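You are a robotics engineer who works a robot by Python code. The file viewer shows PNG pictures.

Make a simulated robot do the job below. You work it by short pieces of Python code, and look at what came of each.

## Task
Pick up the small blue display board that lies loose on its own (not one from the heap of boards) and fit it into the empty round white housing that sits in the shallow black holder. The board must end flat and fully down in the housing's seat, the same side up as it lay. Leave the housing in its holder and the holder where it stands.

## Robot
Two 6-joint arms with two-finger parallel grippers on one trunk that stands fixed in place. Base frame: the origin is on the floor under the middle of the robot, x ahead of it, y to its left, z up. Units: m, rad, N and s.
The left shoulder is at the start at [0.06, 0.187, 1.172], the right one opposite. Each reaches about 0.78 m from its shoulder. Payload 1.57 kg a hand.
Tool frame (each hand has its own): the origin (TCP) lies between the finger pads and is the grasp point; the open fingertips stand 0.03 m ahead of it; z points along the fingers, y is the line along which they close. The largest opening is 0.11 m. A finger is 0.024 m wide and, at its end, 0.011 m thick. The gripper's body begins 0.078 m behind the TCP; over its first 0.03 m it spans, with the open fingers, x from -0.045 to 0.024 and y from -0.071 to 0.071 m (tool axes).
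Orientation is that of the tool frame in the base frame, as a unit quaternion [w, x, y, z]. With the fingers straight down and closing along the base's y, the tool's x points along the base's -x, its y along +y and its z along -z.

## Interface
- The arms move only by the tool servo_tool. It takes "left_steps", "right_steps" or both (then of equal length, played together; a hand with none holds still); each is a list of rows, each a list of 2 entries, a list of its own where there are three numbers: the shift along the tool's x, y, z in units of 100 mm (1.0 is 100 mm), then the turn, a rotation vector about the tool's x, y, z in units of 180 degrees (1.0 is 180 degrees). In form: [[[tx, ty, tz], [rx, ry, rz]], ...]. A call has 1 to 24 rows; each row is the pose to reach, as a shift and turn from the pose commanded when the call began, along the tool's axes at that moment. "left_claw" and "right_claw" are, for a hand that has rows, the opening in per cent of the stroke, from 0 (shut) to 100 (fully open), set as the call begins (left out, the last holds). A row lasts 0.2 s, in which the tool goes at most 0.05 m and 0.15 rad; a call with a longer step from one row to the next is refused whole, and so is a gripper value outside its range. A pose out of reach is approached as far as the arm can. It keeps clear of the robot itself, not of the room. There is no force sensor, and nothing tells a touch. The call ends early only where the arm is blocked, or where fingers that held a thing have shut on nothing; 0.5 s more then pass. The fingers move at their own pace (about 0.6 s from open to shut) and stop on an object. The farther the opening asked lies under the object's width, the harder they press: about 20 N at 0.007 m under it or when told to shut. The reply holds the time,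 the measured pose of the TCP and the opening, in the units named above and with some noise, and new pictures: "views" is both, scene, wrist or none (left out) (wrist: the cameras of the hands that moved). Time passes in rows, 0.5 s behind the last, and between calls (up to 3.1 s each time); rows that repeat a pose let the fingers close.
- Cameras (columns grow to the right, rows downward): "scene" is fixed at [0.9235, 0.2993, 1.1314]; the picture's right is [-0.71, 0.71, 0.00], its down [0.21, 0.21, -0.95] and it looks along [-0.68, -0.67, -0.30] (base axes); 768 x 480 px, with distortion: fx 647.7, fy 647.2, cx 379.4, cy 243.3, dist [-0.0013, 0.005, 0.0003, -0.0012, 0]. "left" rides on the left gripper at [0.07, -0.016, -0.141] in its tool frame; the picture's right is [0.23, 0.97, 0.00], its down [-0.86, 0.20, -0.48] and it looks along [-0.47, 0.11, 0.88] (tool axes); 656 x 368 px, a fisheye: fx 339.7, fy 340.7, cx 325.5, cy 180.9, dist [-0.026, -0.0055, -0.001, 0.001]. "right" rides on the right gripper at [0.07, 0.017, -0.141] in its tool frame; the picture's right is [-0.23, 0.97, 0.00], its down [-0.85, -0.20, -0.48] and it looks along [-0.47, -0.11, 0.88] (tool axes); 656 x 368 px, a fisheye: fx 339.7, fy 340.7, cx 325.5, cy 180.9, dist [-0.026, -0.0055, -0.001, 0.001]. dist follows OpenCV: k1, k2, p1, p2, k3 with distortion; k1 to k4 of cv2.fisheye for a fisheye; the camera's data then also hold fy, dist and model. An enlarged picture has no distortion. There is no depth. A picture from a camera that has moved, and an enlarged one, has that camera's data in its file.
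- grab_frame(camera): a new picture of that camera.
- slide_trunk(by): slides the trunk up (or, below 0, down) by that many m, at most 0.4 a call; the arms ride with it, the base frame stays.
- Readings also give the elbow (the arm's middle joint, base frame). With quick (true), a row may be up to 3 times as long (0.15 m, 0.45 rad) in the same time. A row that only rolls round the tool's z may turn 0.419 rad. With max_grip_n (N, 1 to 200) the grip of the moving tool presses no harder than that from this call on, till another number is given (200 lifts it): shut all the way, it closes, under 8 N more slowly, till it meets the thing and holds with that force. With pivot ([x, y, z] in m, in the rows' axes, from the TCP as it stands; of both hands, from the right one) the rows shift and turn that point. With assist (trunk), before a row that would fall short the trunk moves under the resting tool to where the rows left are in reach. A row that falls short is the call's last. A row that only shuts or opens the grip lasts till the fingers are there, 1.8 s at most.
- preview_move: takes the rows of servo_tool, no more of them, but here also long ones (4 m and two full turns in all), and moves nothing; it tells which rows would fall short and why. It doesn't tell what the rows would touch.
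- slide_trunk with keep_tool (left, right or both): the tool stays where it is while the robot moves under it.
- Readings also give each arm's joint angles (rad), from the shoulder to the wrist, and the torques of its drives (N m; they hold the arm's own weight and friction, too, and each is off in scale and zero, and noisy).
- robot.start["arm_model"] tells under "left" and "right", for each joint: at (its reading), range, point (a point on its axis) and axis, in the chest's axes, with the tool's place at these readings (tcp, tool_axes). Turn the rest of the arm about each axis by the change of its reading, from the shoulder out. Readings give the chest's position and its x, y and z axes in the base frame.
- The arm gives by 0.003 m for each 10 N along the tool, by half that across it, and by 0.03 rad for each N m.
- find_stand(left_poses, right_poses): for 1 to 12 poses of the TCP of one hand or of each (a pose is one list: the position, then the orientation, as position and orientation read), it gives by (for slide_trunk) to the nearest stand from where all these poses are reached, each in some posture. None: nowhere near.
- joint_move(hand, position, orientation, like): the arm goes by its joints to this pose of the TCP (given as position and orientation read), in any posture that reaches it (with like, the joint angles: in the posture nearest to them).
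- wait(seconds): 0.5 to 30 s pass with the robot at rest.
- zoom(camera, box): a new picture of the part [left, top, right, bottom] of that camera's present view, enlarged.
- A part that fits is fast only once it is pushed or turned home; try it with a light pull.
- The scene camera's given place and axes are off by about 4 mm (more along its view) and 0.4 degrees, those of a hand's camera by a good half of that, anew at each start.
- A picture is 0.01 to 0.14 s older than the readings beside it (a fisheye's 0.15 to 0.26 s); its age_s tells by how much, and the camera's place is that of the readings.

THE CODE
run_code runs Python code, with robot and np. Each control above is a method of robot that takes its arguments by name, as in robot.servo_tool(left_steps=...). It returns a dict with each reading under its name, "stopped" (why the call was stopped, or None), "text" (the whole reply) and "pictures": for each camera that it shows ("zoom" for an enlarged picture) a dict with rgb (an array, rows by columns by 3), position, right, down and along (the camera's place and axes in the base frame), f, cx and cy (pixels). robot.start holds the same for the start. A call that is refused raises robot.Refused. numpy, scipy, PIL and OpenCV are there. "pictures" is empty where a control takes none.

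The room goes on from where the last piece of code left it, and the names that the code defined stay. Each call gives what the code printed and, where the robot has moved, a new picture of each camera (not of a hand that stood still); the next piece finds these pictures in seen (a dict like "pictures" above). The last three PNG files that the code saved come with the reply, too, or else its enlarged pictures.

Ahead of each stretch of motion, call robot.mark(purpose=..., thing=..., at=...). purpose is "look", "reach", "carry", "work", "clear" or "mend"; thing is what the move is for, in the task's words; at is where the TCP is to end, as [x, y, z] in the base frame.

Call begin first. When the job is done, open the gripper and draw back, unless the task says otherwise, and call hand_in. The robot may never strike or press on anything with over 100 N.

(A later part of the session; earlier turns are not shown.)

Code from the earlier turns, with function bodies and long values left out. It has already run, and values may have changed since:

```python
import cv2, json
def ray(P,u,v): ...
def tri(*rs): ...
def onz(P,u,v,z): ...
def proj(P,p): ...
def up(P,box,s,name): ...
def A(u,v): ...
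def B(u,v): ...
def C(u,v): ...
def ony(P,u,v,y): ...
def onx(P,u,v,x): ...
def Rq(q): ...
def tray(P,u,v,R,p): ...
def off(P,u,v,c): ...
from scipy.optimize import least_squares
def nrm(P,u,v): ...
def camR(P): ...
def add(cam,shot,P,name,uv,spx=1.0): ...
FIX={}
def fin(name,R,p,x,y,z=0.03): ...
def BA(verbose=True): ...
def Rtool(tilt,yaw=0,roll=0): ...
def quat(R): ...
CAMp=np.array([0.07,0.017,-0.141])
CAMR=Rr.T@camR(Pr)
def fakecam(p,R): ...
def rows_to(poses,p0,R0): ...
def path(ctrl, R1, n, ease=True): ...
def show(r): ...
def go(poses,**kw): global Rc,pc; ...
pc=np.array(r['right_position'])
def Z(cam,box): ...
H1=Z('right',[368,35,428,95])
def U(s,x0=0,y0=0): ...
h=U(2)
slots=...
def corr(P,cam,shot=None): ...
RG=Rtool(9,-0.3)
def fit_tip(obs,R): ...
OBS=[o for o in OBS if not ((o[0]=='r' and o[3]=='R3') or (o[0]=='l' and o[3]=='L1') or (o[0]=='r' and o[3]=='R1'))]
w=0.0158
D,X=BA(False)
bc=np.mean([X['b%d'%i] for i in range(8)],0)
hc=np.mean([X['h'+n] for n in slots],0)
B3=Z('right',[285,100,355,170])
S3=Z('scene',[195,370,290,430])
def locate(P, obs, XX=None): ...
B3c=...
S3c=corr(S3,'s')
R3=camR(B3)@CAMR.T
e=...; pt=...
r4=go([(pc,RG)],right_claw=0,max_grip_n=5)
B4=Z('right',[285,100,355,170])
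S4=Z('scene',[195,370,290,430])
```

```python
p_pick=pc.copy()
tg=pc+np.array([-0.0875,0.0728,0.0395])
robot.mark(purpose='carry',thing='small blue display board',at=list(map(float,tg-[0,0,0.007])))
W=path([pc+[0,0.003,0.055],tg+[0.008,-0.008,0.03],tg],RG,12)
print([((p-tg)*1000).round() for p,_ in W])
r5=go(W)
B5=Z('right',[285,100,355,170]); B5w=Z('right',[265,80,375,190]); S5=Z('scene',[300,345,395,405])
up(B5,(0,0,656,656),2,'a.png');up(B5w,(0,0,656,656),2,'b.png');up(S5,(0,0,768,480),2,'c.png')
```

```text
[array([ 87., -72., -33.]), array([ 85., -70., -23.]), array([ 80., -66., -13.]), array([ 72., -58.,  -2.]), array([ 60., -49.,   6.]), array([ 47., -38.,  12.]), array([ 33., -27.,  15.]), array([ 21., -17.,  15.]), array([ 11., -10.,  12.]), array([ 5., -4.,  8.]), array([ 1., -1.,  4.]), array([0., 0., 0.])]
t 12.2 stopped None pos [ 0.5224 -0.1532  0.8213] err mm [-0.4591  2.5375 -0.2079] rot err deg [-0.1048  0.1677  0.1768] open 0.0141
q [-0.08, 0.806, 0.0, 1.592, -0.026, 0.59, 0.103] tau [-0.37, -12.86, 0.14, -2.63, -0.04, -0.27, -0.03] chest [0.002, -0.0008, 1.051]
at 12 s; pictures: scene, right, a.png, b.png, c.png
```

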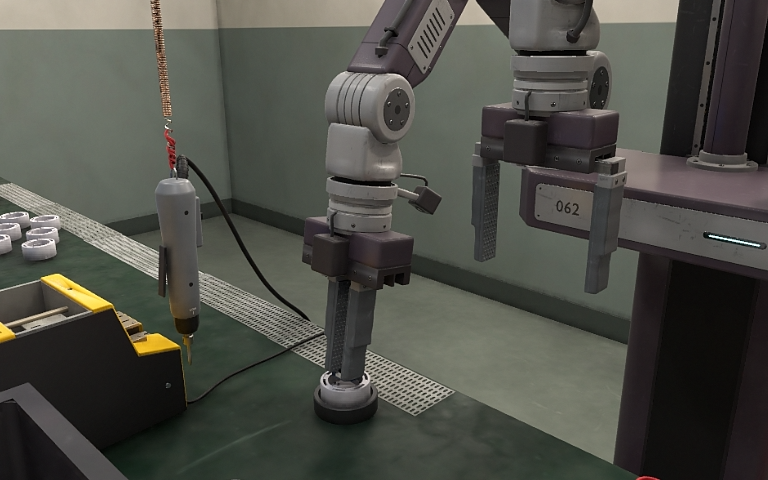

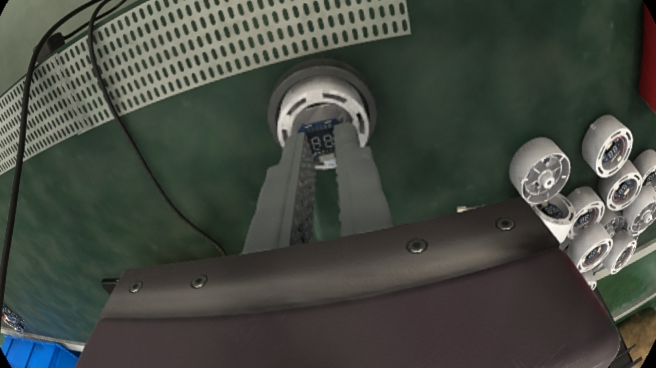

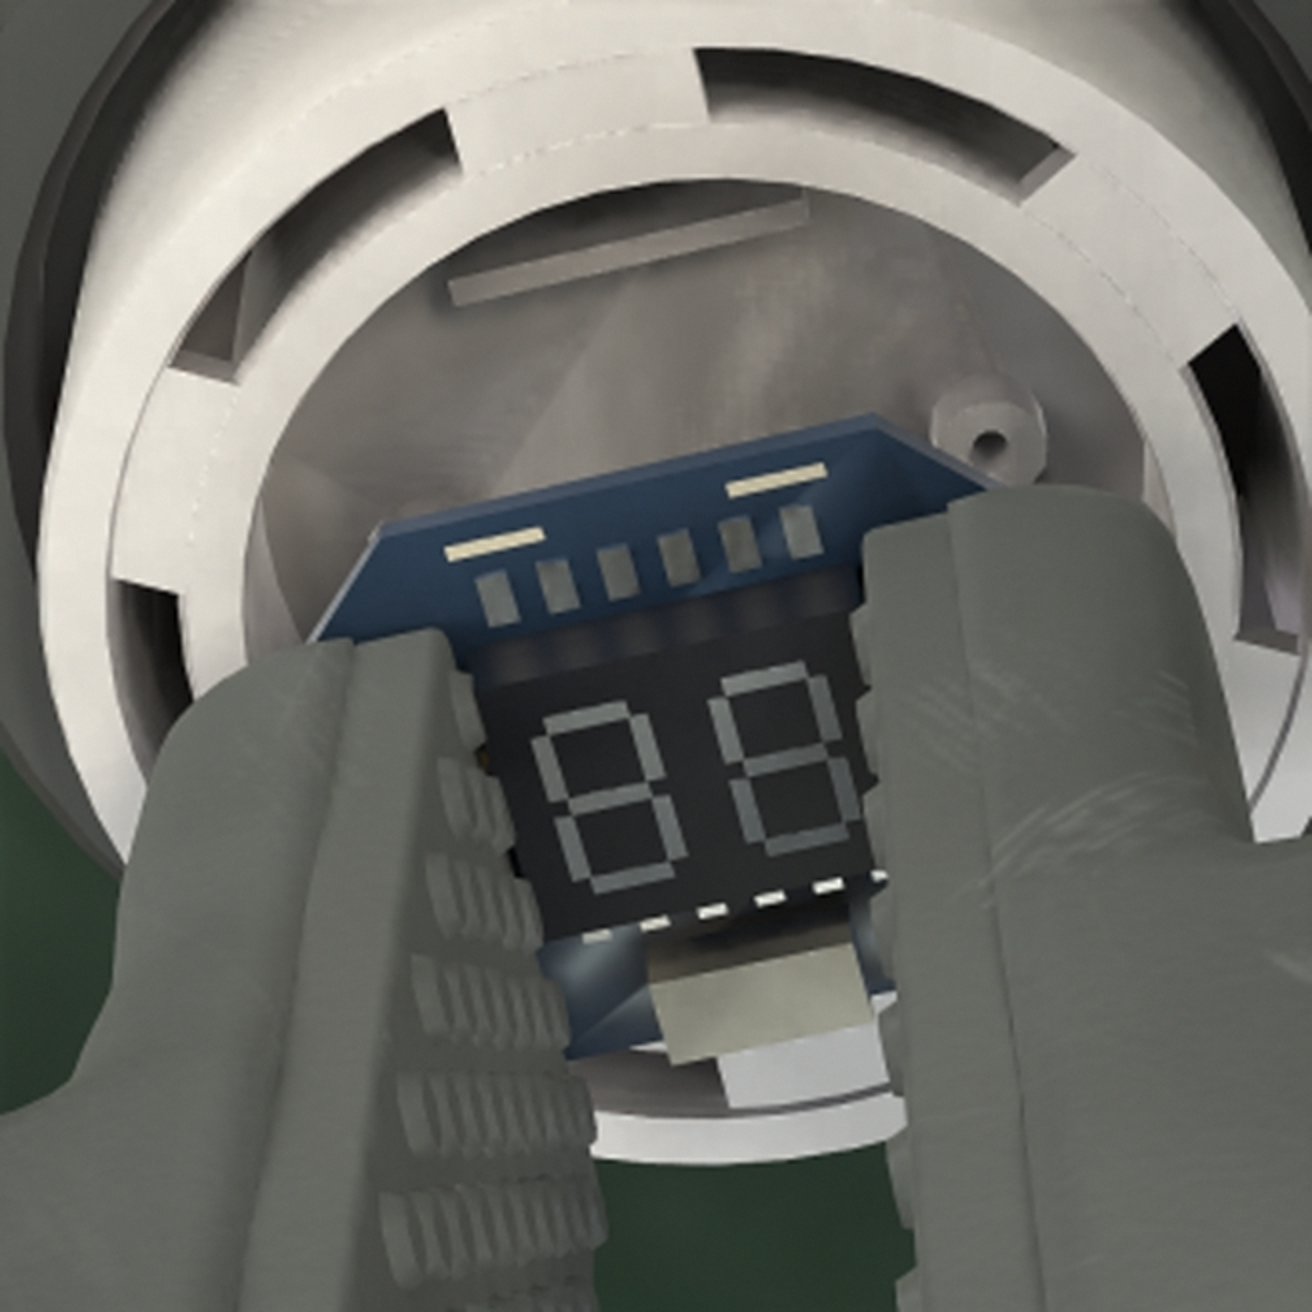

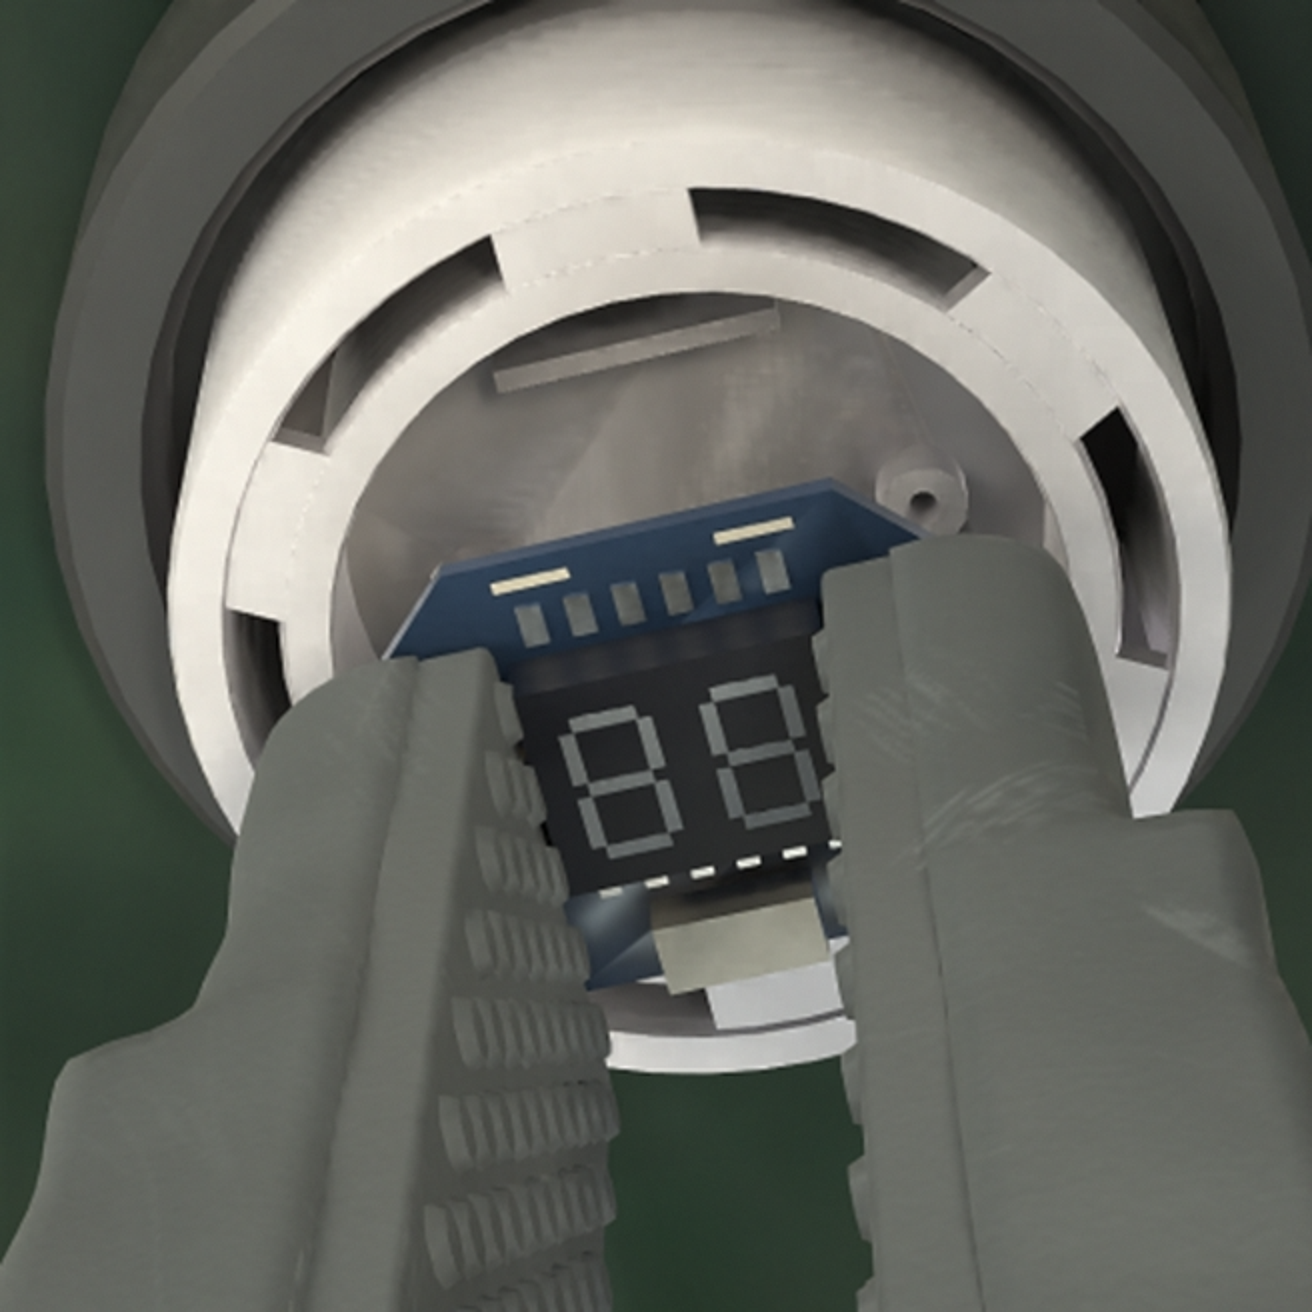

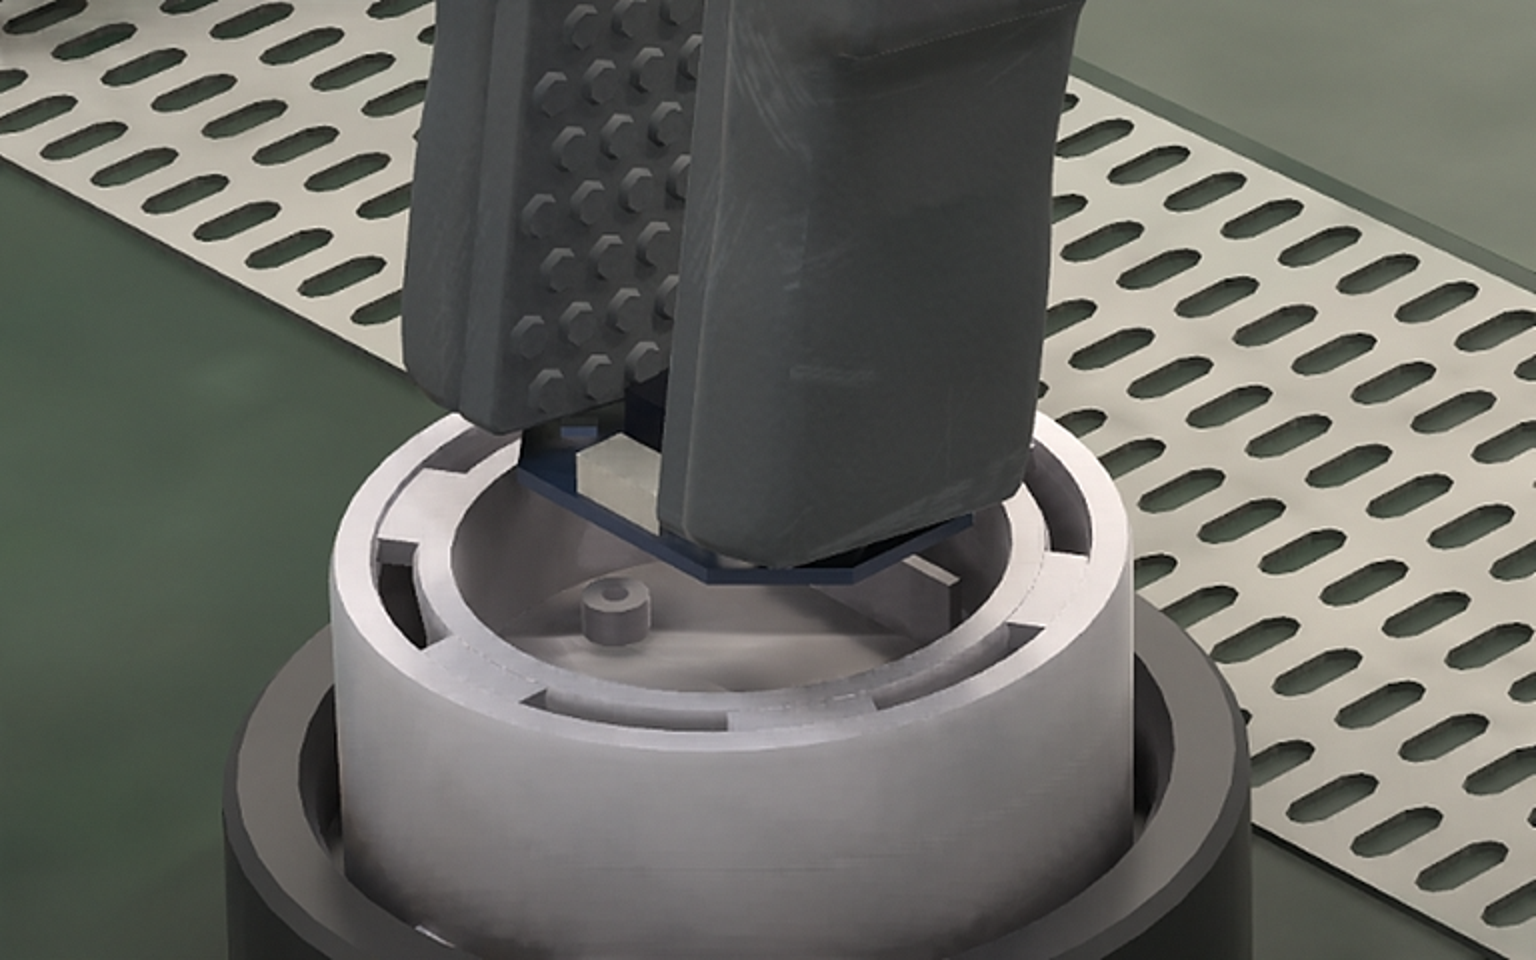

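```python
BM={'b0':(-11.96,9.22,0),'b1':(-5.27,15.9,0),'b2':(5.27,15.9,0),'b3':(11.96,9.22,0),'b4':(11.96,-9.22,0),'b5':(5.27,-15.9,0),'b6':(-5.27,-15.9,0),'b7':(-11.96,-9.22,0),
'c0':(7.52,4.02,2.83),'c1':(11.32,4.02,2.83),'c2':(11.32,-4.02,2.83),'c3':(7.52,-4.02,2.83),'d0':(-6.82,7.28,3.5),'d1':(4.12,7.28,3.5),'d2':(4.12,-7.28,3.5),'d3':(-6.82,-7.28,3.5),
'm+':(-10.72,5.27,.08),'m-':(-10.72,-5.27,.08),'o+':(0,11.88,.1),'o-':(0,-11.88,.1)}
BM={k:np.array(v)/1000 for k,v in BM.items()}
def hyaw():
    a=[]
    for k,L in enumerate('ABCDEF'):
        m=np.mean([X['h'+L+s] for s in ('1o','1i','2o','2i')],0)-hc; a.append((np.degrees(np.arctan2(m[1],m[0]))-30+30)%60-30)
    return np.mean(a),a
print('housing yaw',hyaw())
def fit_board(views):
    def res(x):
        R=cv2.Rodrigues(x[3:])[0]
        return np.ravel([proj(P,hc+x[:3]+R@BM[n])-h(*uv) for P,obs in views for n,uv in obs.items()])
    s=least_squares(res,np.zeros(6),x_scale=1e-3);sd=np.sqrt(np.diag(np.linalg.inv(s.jac.T@s.jac)))*0.6
    print('board top centre rel rim centre mm',(s.x[:3]*1000).round(2),'rot deg',np.degrees(s.x[3:]).round(2),'sd',(sd[:3]*1000).round(2),np.degrees(sd[3:]).round(2),'rms',np.sqrt(np.mean(s.fun**2)));return s.x
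hob={'hA1o':(168,367),'hA1i':(240,384),'hA2o':(446,107),'hA2i':(464,176),'hB1o':(694,48),'hB1i':(709,121),'hB2i':(1022,205),'hB2o':(1076,154),'hC1o':(1238,323),'hC1i':(1183,368),'hC2i':(1234,638),'hC2o':(1298,657),'hF2o':(114,577),'hF2i':(182,595),'hE1o':(728,1107),'post+':(989,445),'rib+':(806,209),'rib-':(451,293)}
B5c=locate(B5,hob);S5c=corr(S5,'s')
print({n:(proj(B5c,X[n])-h(*uv)).round(1) for n,uv in hob.items()})
print('scene check',[(proj(S5c,X[n])-h(*uv)).round(1) for n,uv in {'post-':(616,593),'hD1o':(728,731),'hD2o':(519,704),'hC1o':(1048,626),'hE2o':(378,539)}.items()])
inhand={'b0':(874,426),'b7':(381,537),'m+':(776,480),'m-':(494,544),'c0':(853,942),'c1':(874,1021),'c2':(672,1066),'c3':(648,985)}
fit_board([(B5c,inhand)])
x5=fit_board([(B5c,inhand),(S5c,{'b4':(518,466),'b3':(706,569),'b2':(855,568),'b1':(973,514),'c2':(577,453),'c3':(623,432),'d2':(625,397)})])
```

```text
housing yaw (np.float64(-0.22592442939762827), [np.float64(-0.2543308659863044), np.float64(-0.27370594174357166), np.float64(-0.22547150271880412), np.float64(-0.2516145671517265), np.float64(-0.18844493979544552), np.float64(-0.16197875898991754)])
locate [ 0.0003 -0.0032  0.002  -0.0009 -0.0006  0.0001] 67.77685613548609
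{'hA1o': array([2., 1.]), 'hA1i': array([-2.7, -0.5]), 'hA2o': array([0.3, 0.2]), 'hA2i': array([-0.3, -0.6]), 'hB1o': array([ 0.3, -0.6]), 'hB1i': array([-0.1, -1.2]), 'hB2i': array([ 0.5, -1.5]), 'hB2o': array([0.1, 0.6]), 'hC1o': array([-1.5,  1.1]), 'hC1i': array([0. , 0.2]), 'hC2i': array([ 0.5, -1.2]), 'hC2o': array([-0.9,  1. ]), 'hF2o': array([-0.6,  1.2]), 'hF2i': array([0.4, 0.2]), 'hE1o': array([-0.2, -0.3]), 'post+': array([2. , 0.3]), 'rib+': array([-0.6,  1.2]), 'rib-': array([ 0.9, -0.7])}
scene check [array([-0.2, -0.3]), array([ 3.7, -0.3]), array([-2. , -0.9]), array([-1.1,  0.1]), array([ 0.6, -0.3])]
board top centre rel rim centre mm [ 0.13 -0.74 10.45] rot deg [ 0.23 -0.34 -0.08] sd [0.22 0.05 0.36] [0.46 0.38 0.13] rms 0.26210913754555637
board top centre rel rim centre mm [ 0.76 -0.43  8.4 ] rot deg [-0.88  1.98  1.2 ] sd [0.02 0.02 0.03] [0.17 0.19 0.08] rms 9.843170466323514
at 12 s; pictures: none, as the robot has not moved
```

```python
B6=Z('right',[285,100,355,170])
def shift(a,b,box):
    f=lambda P:cv2.cvtColor(P['rgb'][box[1]:box[3],box[0]:box[2]],cv2.COLOR_RGB2GRAY).astype(np.float32)
    return cv2.phaseCorrelate(f(a),f(b))
print(B5['age_s'],B6['age_s'],B5['position'],B6['position'],shift(B5,B6,(50,0,620,190)))
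if abs(shift(B5,B6,(50,0,620,190))[0][1])<0.5:
    r6=robot.wait(seconds=0.5);show(r6)
    B6=Z('right',[285,100,355,170]);print(B6['age_s'],B6['position'],shift(B5,B6,(50,0,620,190)))
S6=Z('scene',[300,345,395,405]);print(shift(S5,S6,(230,20,510,230)))
up(B6,(0,0,656,656),2,'a.png');up(S6,(230,170,530,330),5,'b.png')
```

```text
0.226 0.226 [ 0.4311 -0.1355  0.9517] [ 0.4311 -0.1355  0.9517] ((-0.006379996805890187, -0.0028585287572582274), 0.9722264287648378)
t 12.7 stopped None pos [ 0.5224 -0.1533  0.8216] err mm [-0.4591  2.4375  0.0921] rot err deg [0.0094 0.1674 0.1858] open 0.0141
q [-0.08, 0.806, 0.0, 1.592, -0.024, 0.59, 0.101] tau [-0.23, -12.93, -0.09, -2.81, 0.02, -0.18, -0.04] chest [0.002, -0.0008, 1.051]
0.233 [ 0.4311 -0.1357  0.952 ] ((-0.02071473845228411, 0.32337633530151777), 0.06019381288852957)
((-0.37117571911994673, -0.7797814579918025), 0.9666722007249118)
at 13 s; pictures: scene, a.png, b.png
```

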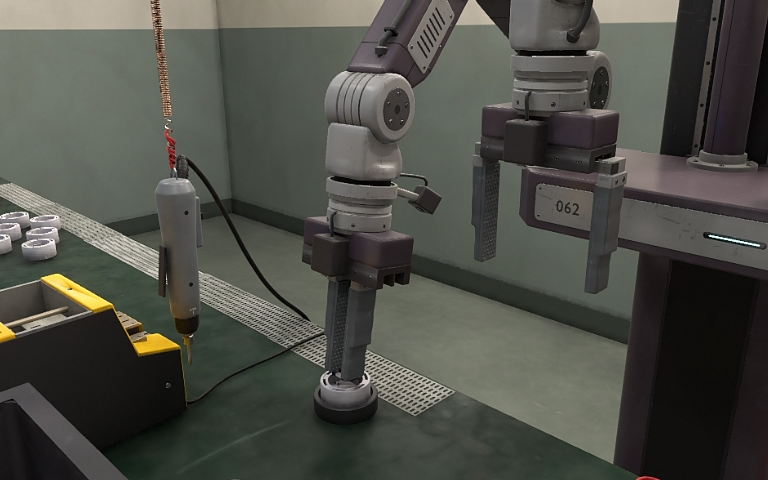

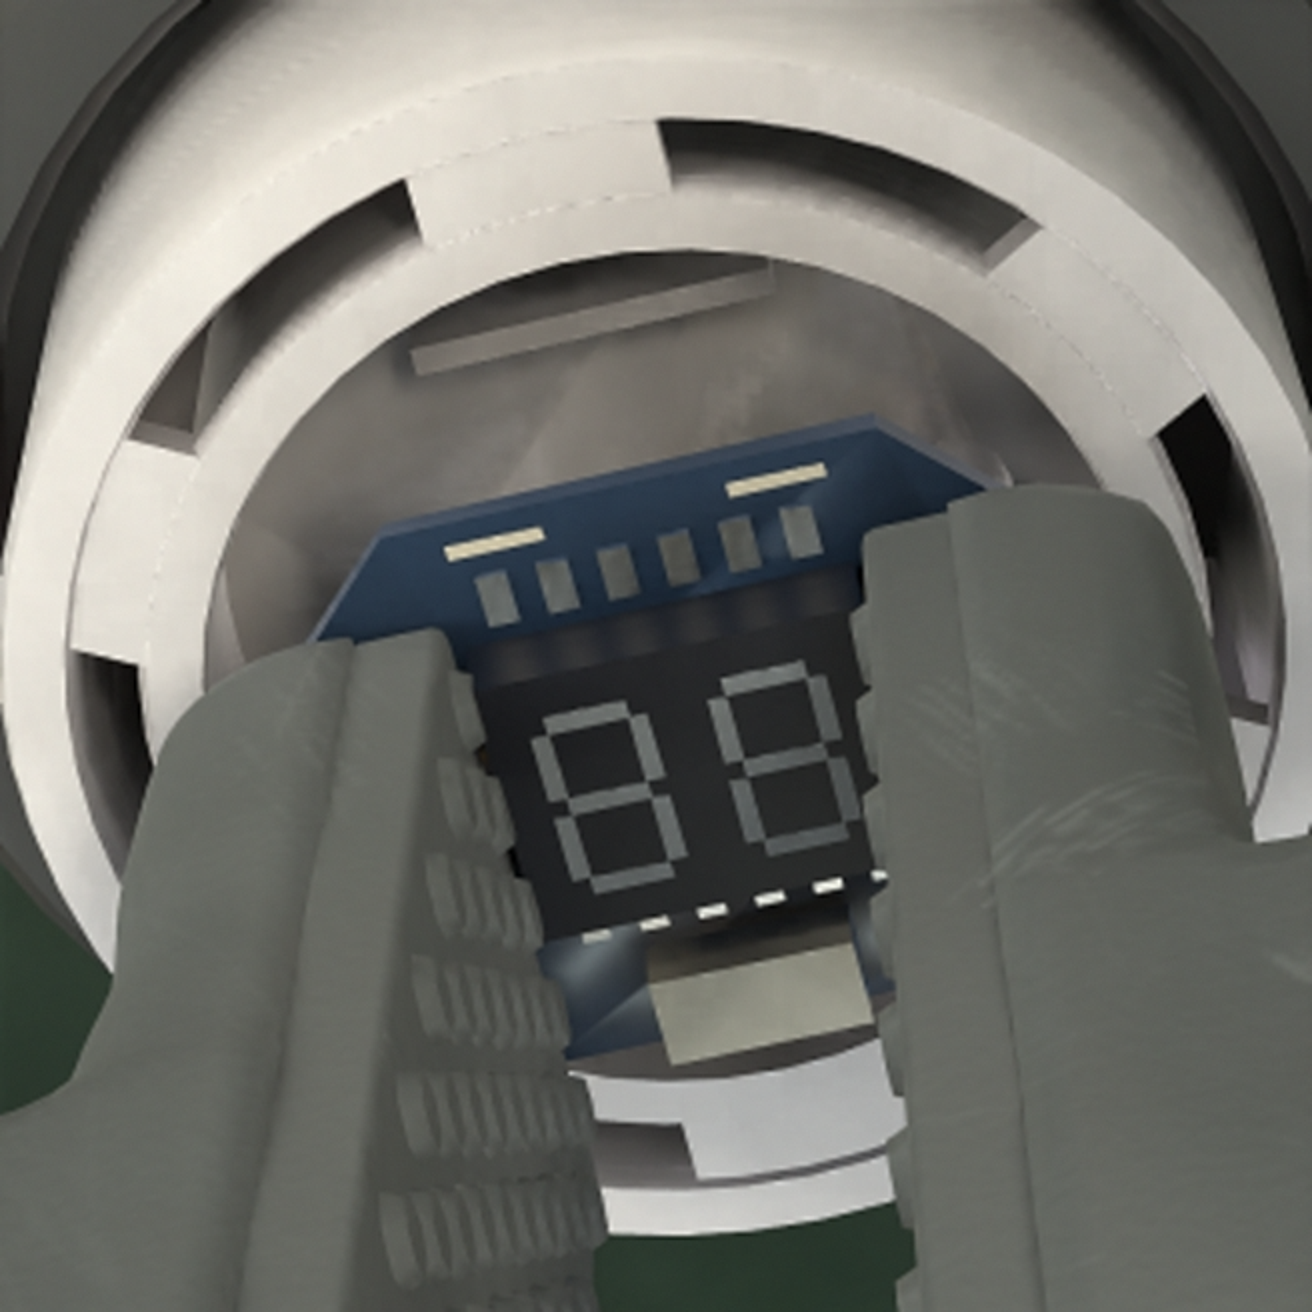

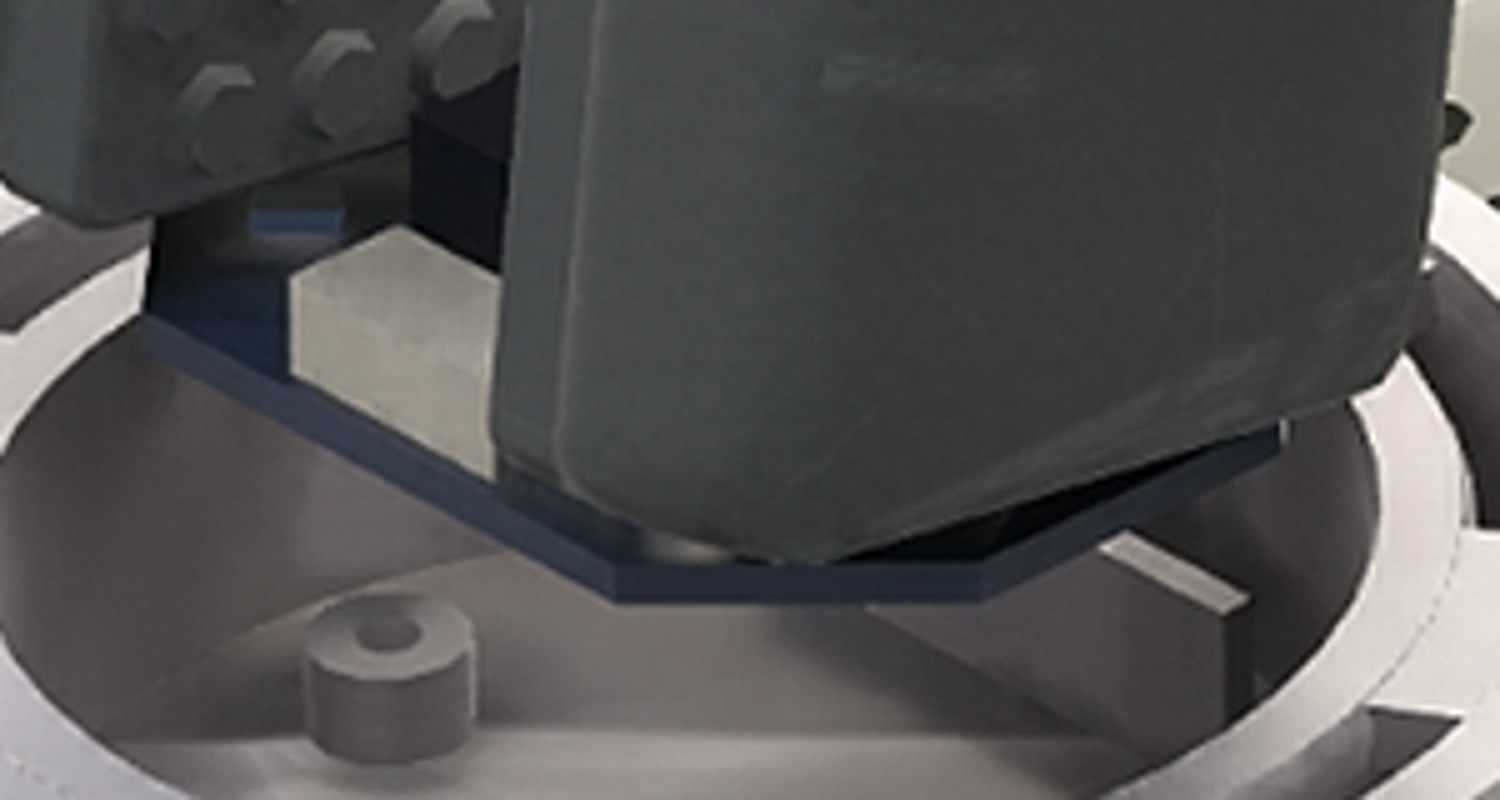

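```python
import inspect
hob6={'hA1o':(126,440),'hA1i':(198,456),'hA2o':(406,177),'hA2i':(424,248),'hB1o':(657,118),'hB1i':(672,193),'hB2i':(988,277),'hB2o':(1043,226),'hC1o':(1206,395),'hC1i':(1150,440),'hC2o':(1269,727),'hF2o':(72,650),'hF2i':(141,667),'hE1o':(696,1178),'hE1i':(683,1123),'rib+':(772,279),'rib-':(414,363)}
for n,uv in hob.items(): add('r','r5',B5,n,h(*uv),1.0)
for n,uv in hob6.items(): add('r','r6',B6,n,h(*uv),1.0)
OBS=[o for o in OBS if o[3] not in ('V2','V4')]
def BA(loose=('r1','r2','r5')):
    names=sorted({o[3] for o in OBS}); shots=sorted({o[1] for o in OBS if o[1]})
    X0=[X[n] for n in names]
    keys=['s','r','l']+shots; nk=len(keys)
    sig={'s':[.004,.004,.006,.007,.007,.007],'r':[.0022]*3+[.004]*3,'l':[.0022]*3+[.004]*3}
    for s in shots: sig[s]=[.003]*3+[.004]*3 if s in loose else [.0006]*3+[.0015]*3
    def res(x):
        D={k:x[6*i:6*i+6] for i,k in enumerate(keys)};X=dict(zip(names,x[6*nk:].reshape(-1,3)));r=[]
        for cam,shot,(p,R),n,xy,s in OBS:
            d=D[cam]+(D[shot] if shot else 0)
            q=cv2.Rodrigues(d[3:])[0].T@(R.T@(X[n]-p)-d[:3]); r+=list((q[:2]/q[2]-xy)/s)
        for k in keys: r+=list(D[k]/sig[k])
        for n in names:
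            if n in FIX: r+=list((X[n]-FIX[n][0])/FIX[n][1])
        return np.array(r)
    sol=least_squares(res,np.r_[np.zeros(6*nk),np.ravel(X0)],x_scale=1e-3)
    x=sol.x;print('cost',2*sol.cost,'dof',len(sol.fun)-len(x))
    return {k:x[6*i:6*i+6] for i,k in enumerate(keys)},dict(zip(names,x[6*nk:].reshape(-1,3)))
D,X=BA();print(D)
bc=np.mean([X['b%d'%i] for i in range(8)],0);hc=np.mean([X['h'+n] for n in slots],0);print(bc,hc,hyaw()[0])
print({n:((X[n]-hc)*1000).round(2) for n in ('post+','post-','rib+','rib-')})
print({n:((X[n]-bc-BM[n])*1000).round(2) for n in BM})
H1c=corr(H1,'r','r1');zr=(X['rib+'][2]+X['rib-'][2])/2
for uv in [(440,376),(784,290),(483,1000),(553,985),(805,924),(875,908)]: print(uv,((onz(H1c,*h(*uv),zr)-hc)*1000).round(2))
B6c=corr(B6,'r','r6');S6c=corr(S6,'s')
def v5(u,v):
    a=U(5,230,170)(u,v);return (2*a[0]+0.5,2*a[1]+0.5)
so6={'b4':v5(143,311),'b3':v5(613,563),'b2':v5(986,562),'b1':v5(1280,421),'c2':v5(290,276),'c3':v5(402,222),'d2':v5(411,112)}
fit_board([(B6c,inhand)])
x6=fit_board([(B6c,inhand),(S6c,so6)])
R_=cv2.Rodrigues(x6[3:])[0]
print({n:(proj(S6c,hc+x6[:3]+R_@BM[n])-h(*uv)).round(1) for n,uv in so6.items()})
R6=camR(B6)@CAMR.T;w=0.0079
pt6,e=fit_tip([(B6c,h(443,626),(0.0116,-w,0.03)),(B6c,h(860,532),(0.0116,w,0.03)),(S6c,h(*v5(92,236)),(-0.0116,-w,0.03)),(S6c,h(*v5(490,450)),(-0.0116,w,0.03))],R6)
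print(pt6,e,'edge rel board',(pt6+R6@np.array([0.0116,0,0.03])-hc-x6[:3])*1000)
```

```text
cost 83.0549619709028 dof 210
{'s': array([-0.0025,  0.001 ,  0.0018, -0.0096, -0.0007,  0.0058]), 'r': array([-0.0012, -0.0013,  0.0003, -0.0013,  0.0028,  0.0039]), 'l': array([-0.0003, -0.0004, -0.0001, -0.0009,  0.0003,  0.001 ]), 'l0': array([-0.    , -0.    , -0.    , -0.0001,  0.    ,  0.0001]), 'r0': array([ 0.0004,  0.0004, -0.0002, -0.0005,  0.0011,  0.0007]), 'r1': array([ 0.0002, -0.0006,  0.0007, -0.0003,  0.    , -0.0004]), 'r2': array([ 0.002 ,  0.0008, -0.0021,  0.0012,  0.0001, -0.0007]), 'r5': array([-0.0021,  0.0023, -0.0016, -0.0014,  0.0001,  0.0002]), 'r6': array([-0.0005, -0.0006,  0.0004,  0.0004, -0.0008,  0.    ])}
[ 0.6098 -0.2301  0.7511] [ 0.5235 -0.1549  0.7831] -0.17662695544134088
{'post+': array([ 0.1 , 11.91, -8.92]), 'post-': array([ -0.06, -11.9 ,  -8.31]), 'rib+': array([-13.35,   7.07,  -5.43]), 'rib-': array([-13.4 ,  -7.01,  -5.36])}
{'b0': array([ 0.11, -0.03, -0.08]), 'b1': array([ 0.02,  0.04, -0.08]), 'b2': array([-0.03, -0.03,  0.09]), 'b3': array([0.05, 0.02, 0.01]), 'b4': array([ 0.01, -0.07,  0.02]), 'b5': array([-0.03,  0.01,  0.05]), 'b6': array([-0.06,  0.02,  0.01]), 'b7': array([-0.06,  0.04, -0.01]), 'c0': array([0.01, 0.01, 0.02]), 'c1': array([-0.02,  0.01,  0.  ]), 'c2': array([ 0.04, -0.01,  0.02]), 'c3': array([ 0.  , -0.01, -0.01]), 'd0': array([ 0.05,  0.06, -0.01]), 'd1': array([ 0.03, -0.08, -0.03]), 'd2': array([-0.03, -0.03, -0.  ]), 'd3': array([-0.04, -0.01, -0.11]), 'm+': array([ 0.02,  0.01, -0.04]), 'm-': array([-0.03,  0.02,  0.01]), 'o+': array([ 0.05, -0.01,  0.01]), 'o-': array([ 0.02, -0.  , -0.05])}
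(440, 376) [-12.85  -6.98  -5.4 ]
(784, 290) [-12.79   7.01  -5.4 ]
(483, 1000) [12.77 -8.54 -5.4 ]
(553, 985) [12.85 -5.49 -5.4 ]
(805, 924) [12.83  5.44 -5.4 ]
(875, 908) [12.87  8.45 -5.4 ]
board top centre rel rim centre mm [-0.8   0.96  7.15] rot deg [ 0.38 -0.36 -0.03] sd [0.22 0.05 0.36] [0.46 0.38 0.13] rms 0.2621091375454695
board top centre rel rim centre mm [-0.78  0.93  7.16] rot deg [ 0.   -0.62 -0.17] sd [0.03 0.02 0.03] [0.17 0.21 0.08] rms 0.498899275098682
{'b4': array([0.3, 0.1]), 'b3': array([0.9, 0.3]), 'b2': array([0. , 0.6]), 'b1': array([ 0.9, -0.2]), 'c2': array([0.5, 0.1]), 'c3': array([0.1, 0.7]), 'd2': array([1.1, 0.5])}
[ 0.5215 -0.154   0.8221] [0.00011362665715168394, 4.4236082951176914e-05, 5.215540567727095e-05, 0.00019322921367995093] edge rel board [-8.1393 -0.062   0.4865]
at 13 s; pictures: none, as the robot has not moved
```

```python
d=np.array([0.00078,-0.00093,-0.0072])
W=[(pc+d*np.array([a,a,b]),RG) for a,b in [(0.6,0.3),(1,0.7),(1,0.92),(1,0.99),(1,1)]]
r7=go(W)
B7=Z('right',[285,100,355,170]);S7=Z('scene',[300,345,395,405])
up(B7,(0,0,656,656),2,'a.png');up(S7,(0,0,768,480),2,'b.png');up(S7,(230,210,530,370),5,'c.png')
```

```text
t 13.9 stopped None pos [ 0.523  -0.1557  0.8155] err mm [-0.6391  0.9675  1.1921] rot err deg [0.0094 0.1674 0.1858] open 0.0141
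q [-0.077, 0.822, 0.0, 1.587, -0.024, 0.578, 0.098] tau [-0.33, -13.05, 0.03, -2.44, -0.03, -0.24, -0.02] chest [0.002, -0.0007, 1.051]
at 14 s; pictures: scene, right, a.png, b.png, c.png
```

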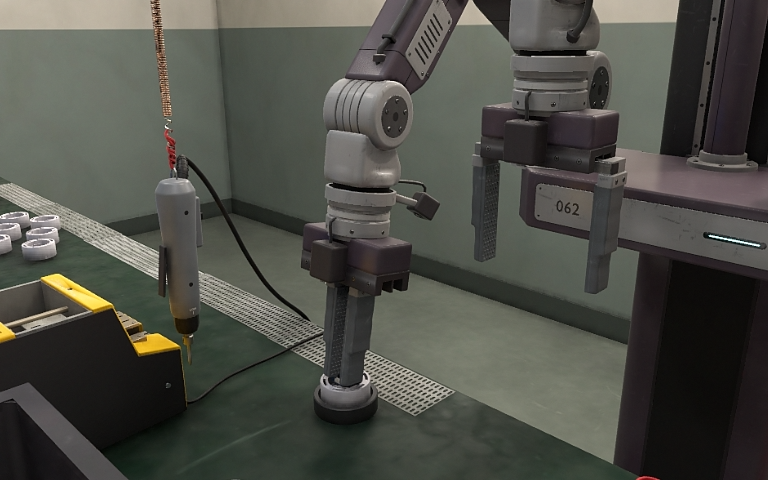

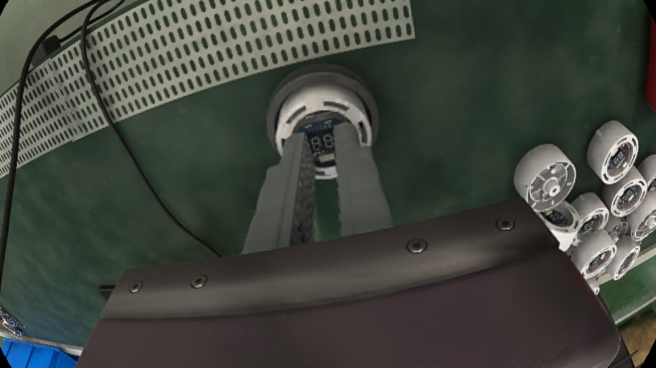

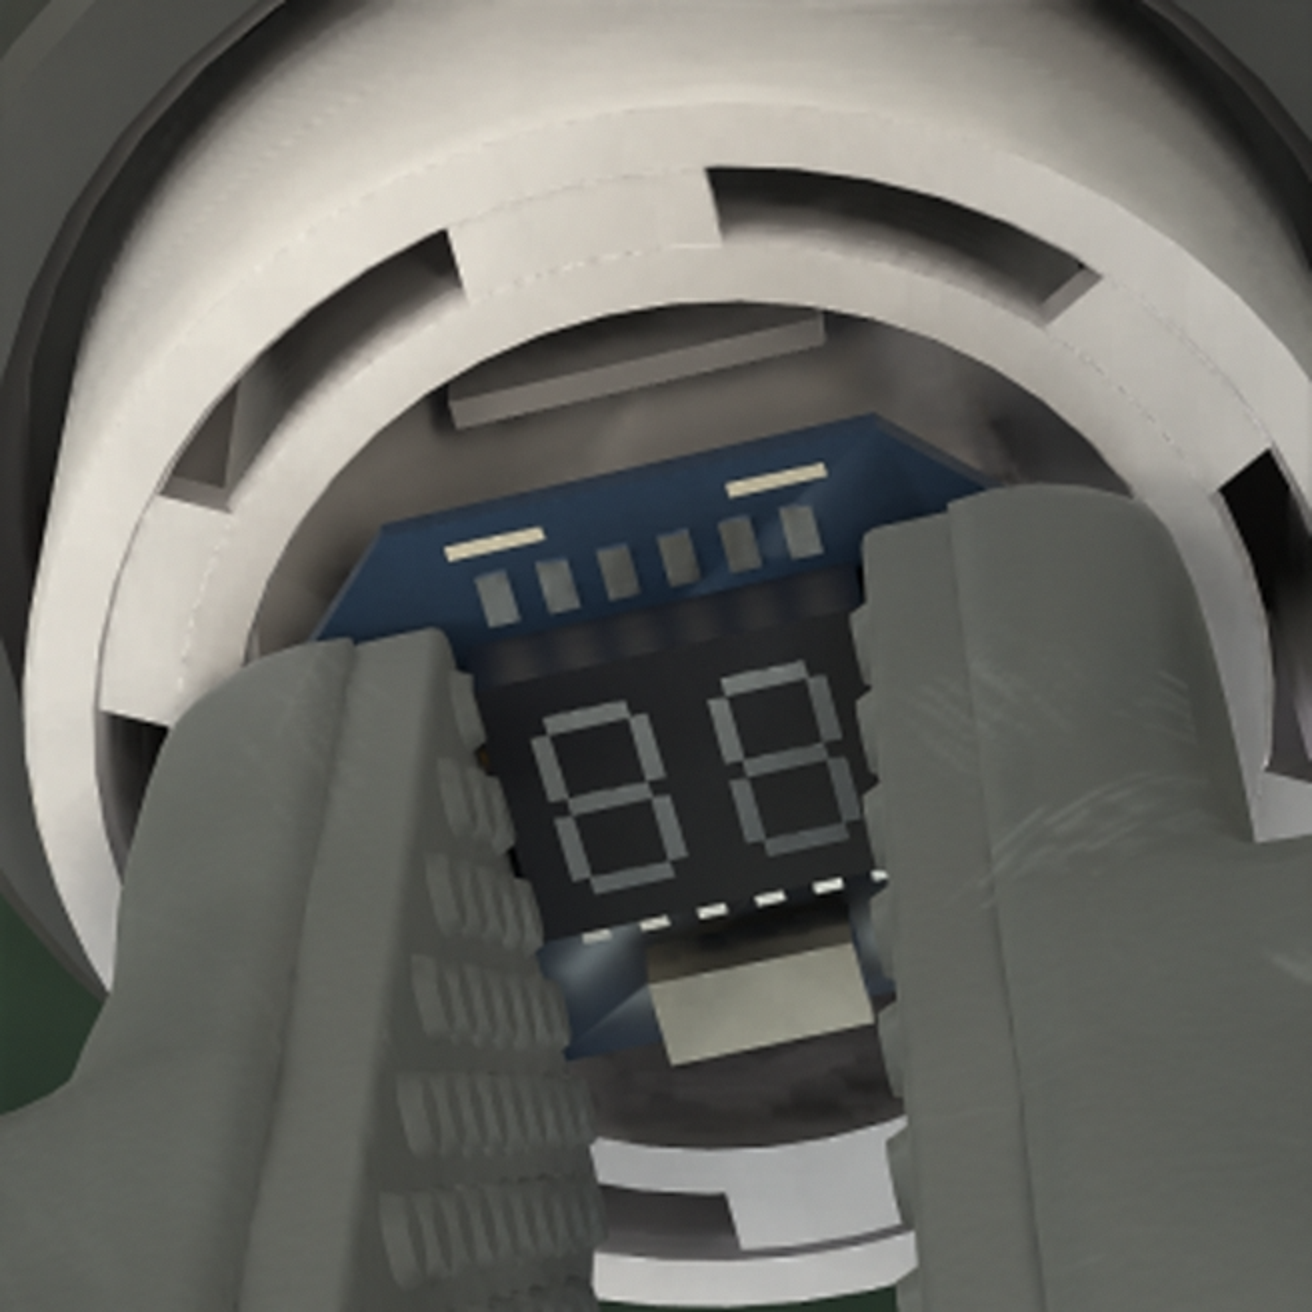

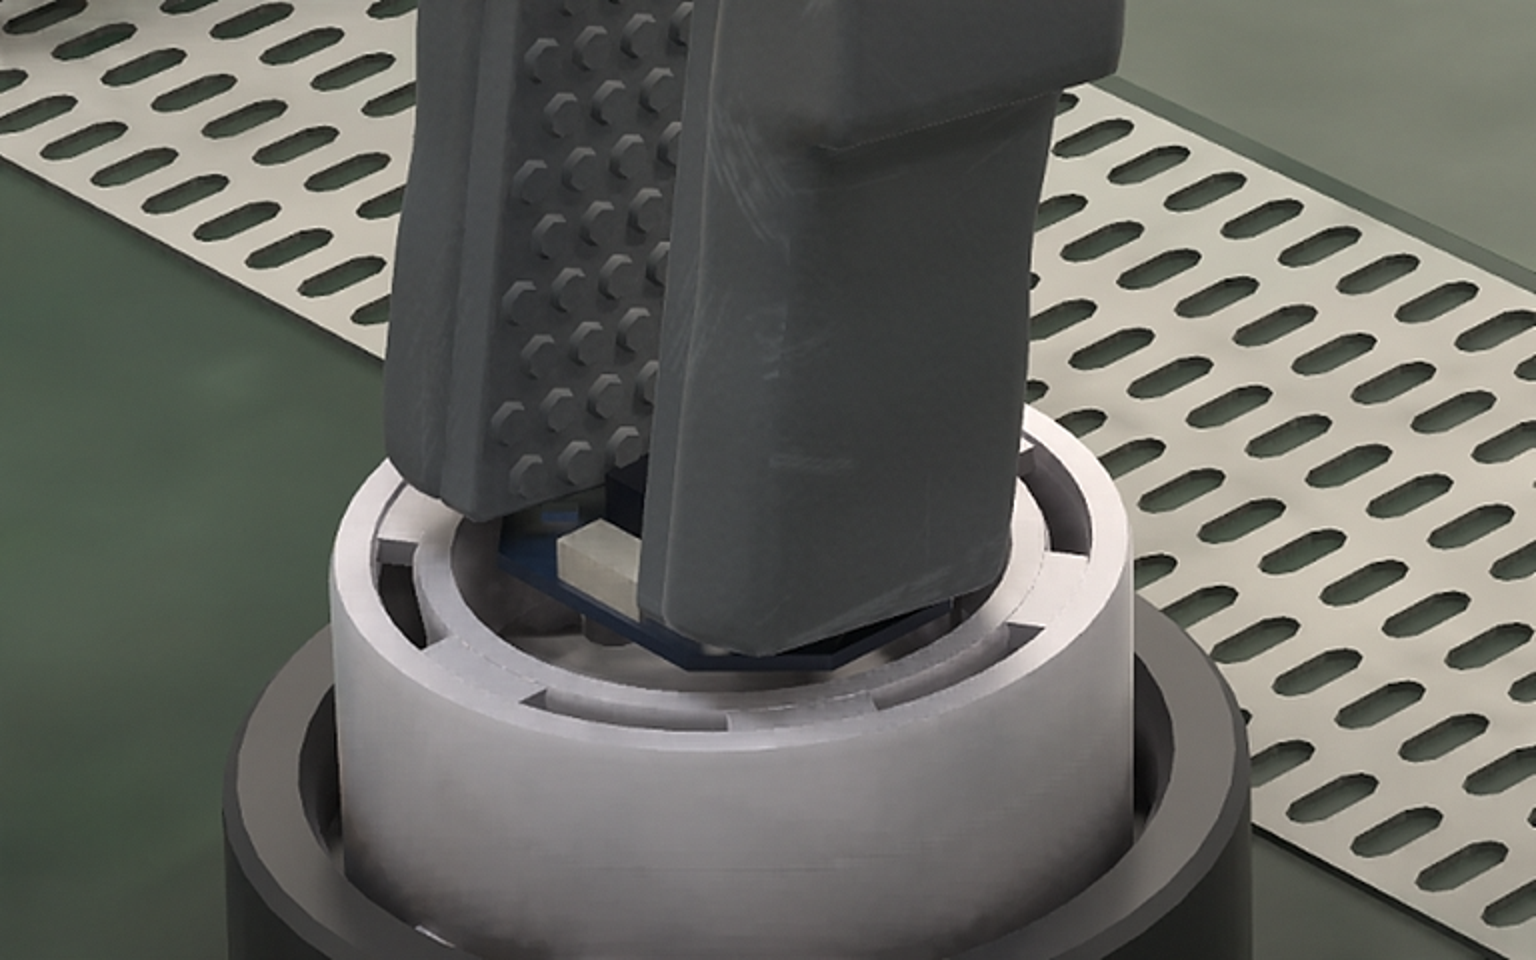

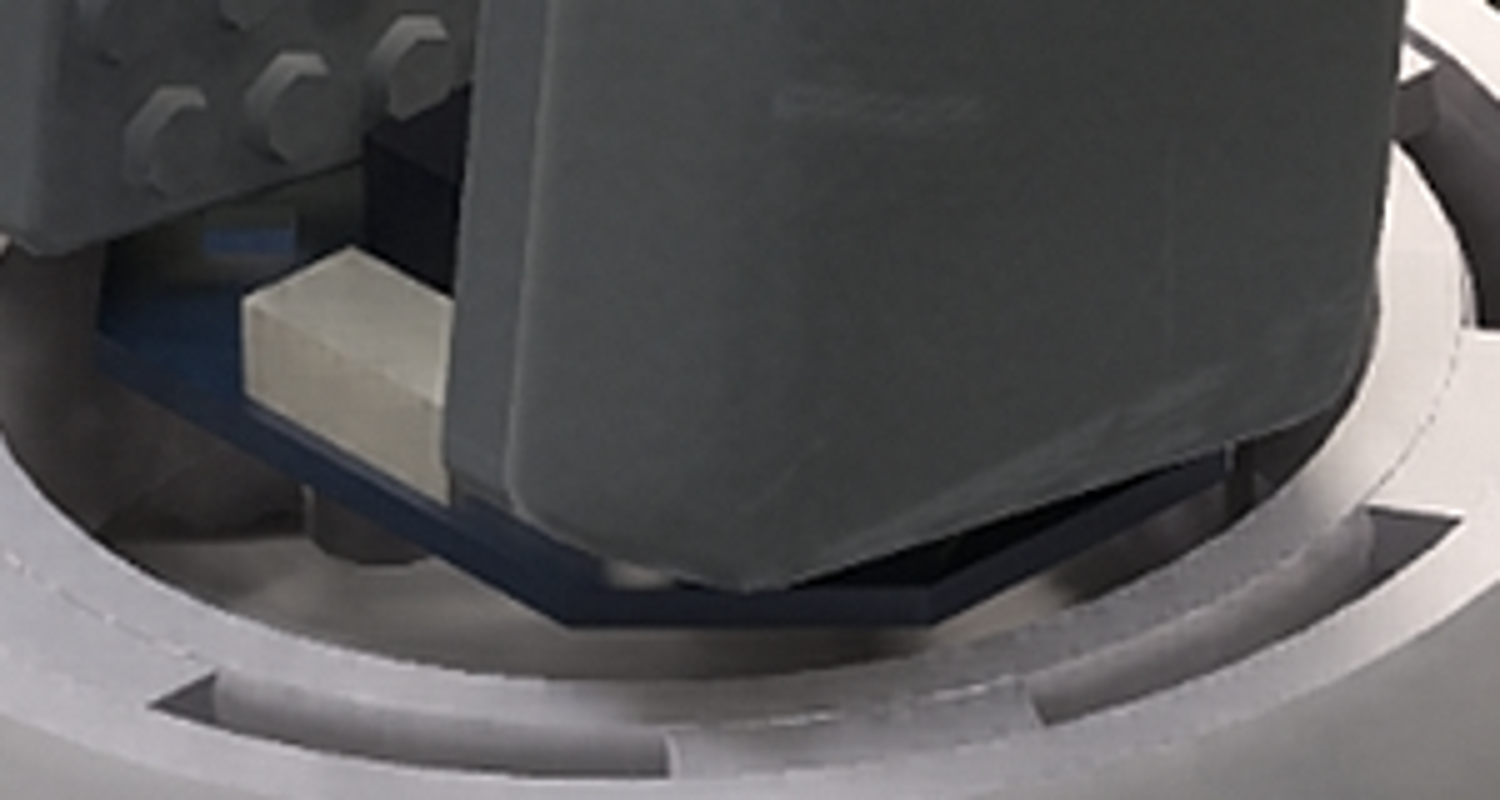

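```python
hob7={'hA1o':(157,494),'hA1i':(231,512),'hA2o':(448,227),'hA2i':(467,300),'hB1o':(705,167),'hB1i':(722,243),'hB2i':(1047,327),'hB2o':(1103,275),'hC1o':(1270,448),'hC1i':(1214,494),'hC2i':(1269,769),'hF2o':(102,710),'hF2i':(172,728),'hE1o':(743,1249),'hE1i':(728,1193),'rib+':(823,329),'rib-':(454,415)}
B7c=locate(B7,hob7);S7c=corr(S7,'s')
def v7(u,v):
    a=U(5,230,210)(u,v);return (2*a[0]+0.5,2*a[1]+0.5)
so7={'b4':v7(96,333),'b3':v7(565,587),'b2':v7(935,586),'b1':v7(1228,446),'c2':v7(243,298),'c3':v7(353,245),'d2':v7(364,135)}
fit_board([(B7c,inhand)])
x7=fit_board([(B7c,inhand),(S7c,so7)])
print('cam shift',(B7c['position']-B6c['position'])*1000)
```

```text
locate [-0.0011  0.0006  0.0008  0.0002 -0.001   0.0012] 18.362580886503824
board top centre rel rim centre mm [-0.21 -0.84  0.73] rot deg [ 0.31 -0.36 -0.09] sd [0.22 0.05 0.36] [0.46 0.38 0.13] rms 0.26210913754557247
board top centre rel rim centre mm [-0.06 -0.83  0.39] rot deg [-0.1  -0.34 -0.01] sd [0.03 0.02 0.03] [0.17 0.21 0.08] rms 1.04145697656397
cam shift [ 0.6082 -1.4792 -6.4448]
at 14 s; pictures: none, as the robot has not moved
```

```python
d=np.array([0.0,0.0007,-0.0006])
r8=go([(pc+d*0.95,RG),(pc+d,RG)])
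B8=Z('right',[285,100,355,170]);S8=Z('scene',[300,345,395,405])
def track(Pa,Pb,obs,win=21):
    g=lambda P:cv2.cvtColor(P['rgb'],cv2.COLOR_RGB2GRAY)
    p0=np.float32([h(*uv) for uv in obs.values()]).reshape(-1,1,2)
    p1,st,er=cv2.calcOpticalFlowPyrLK(g(Pa),g(Pb),p0,None,winSize=(win,win),maxLevel=2)
    dd=(p1-p0)[:,0];m=np.median(dd,0);print('flow',m,np.abs(dd-m).max(1).round(1))
    return {n:tuple(2*p+0.5) for n,p,e in zip(obs,p1[:,0],dd) if np.abs(e-m).max()<2.5}
hob8=track(B7,B8,hob7);so8=track(S7,S8,so7,13);ih8=track(B7,B8,inhand,13)
B8c=locate(B8,hob8);S8c=corr(S8,'s')
fit_board([(B8c,inhand)]);x8=fit_board([(B8c,inhand),(S8c,so8)])
up(B8,(0,0,656,656),1,'a.png');up(S8,(0,0,768,480),1,'b.png')
```

```text
t 14.4 stopped None pos [ 0.5224 -0.155   0.8161] err mm [-1.2391  0.9675  2.3921] rot err deg [-0.1048  0.1677  0.1768] open 0.0141
q [-0.08, 0.824, 0.0, 1.59, -0.026, 0.572, 0.103] tau [-0.86, -12.98, -0.1, -2.19, 0.03, -0.08, 0.02] chest [0.0019, -0.0008, 1.051]
flow [-7.8137 -0.8157] [0.4 0.7 0.7 0.7 0.1 0.7 0.6 0.1 0.6 0.8 1.  0.5 1.8 0.9 1.  0.4 0.2]
flow [6.7786 4.6697] [ 0.2  2.9  0.  12.5  0.4  0.2  0.3]
flow [-0.0349 -0.0128] [0.4 0.5 0.1 0.1 0.2 0.2 0.2 0.4]
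locate [ 0.     -0.0002  0.0004  0.0003 -0.0016  0.0016] 22.661687505235484
board top centre rel rim centre mm [ 0.12 -0.33  0.47] rot deg [ 0.42 -0.38 -0.05] sd [0.22 0.04 0.36] [0.46 0.38 0.13] rms 0.26210913754558157
board top centre rel rim centre mm [-0.07 -0.18  0.51] rot deg [0.57 1.04 0.23] sd [0.03 0.02 0.04] [0.2  0.22 0.08] rms 3.097364381573372
at 14 s; pictures: scene, a.png, b.png
```

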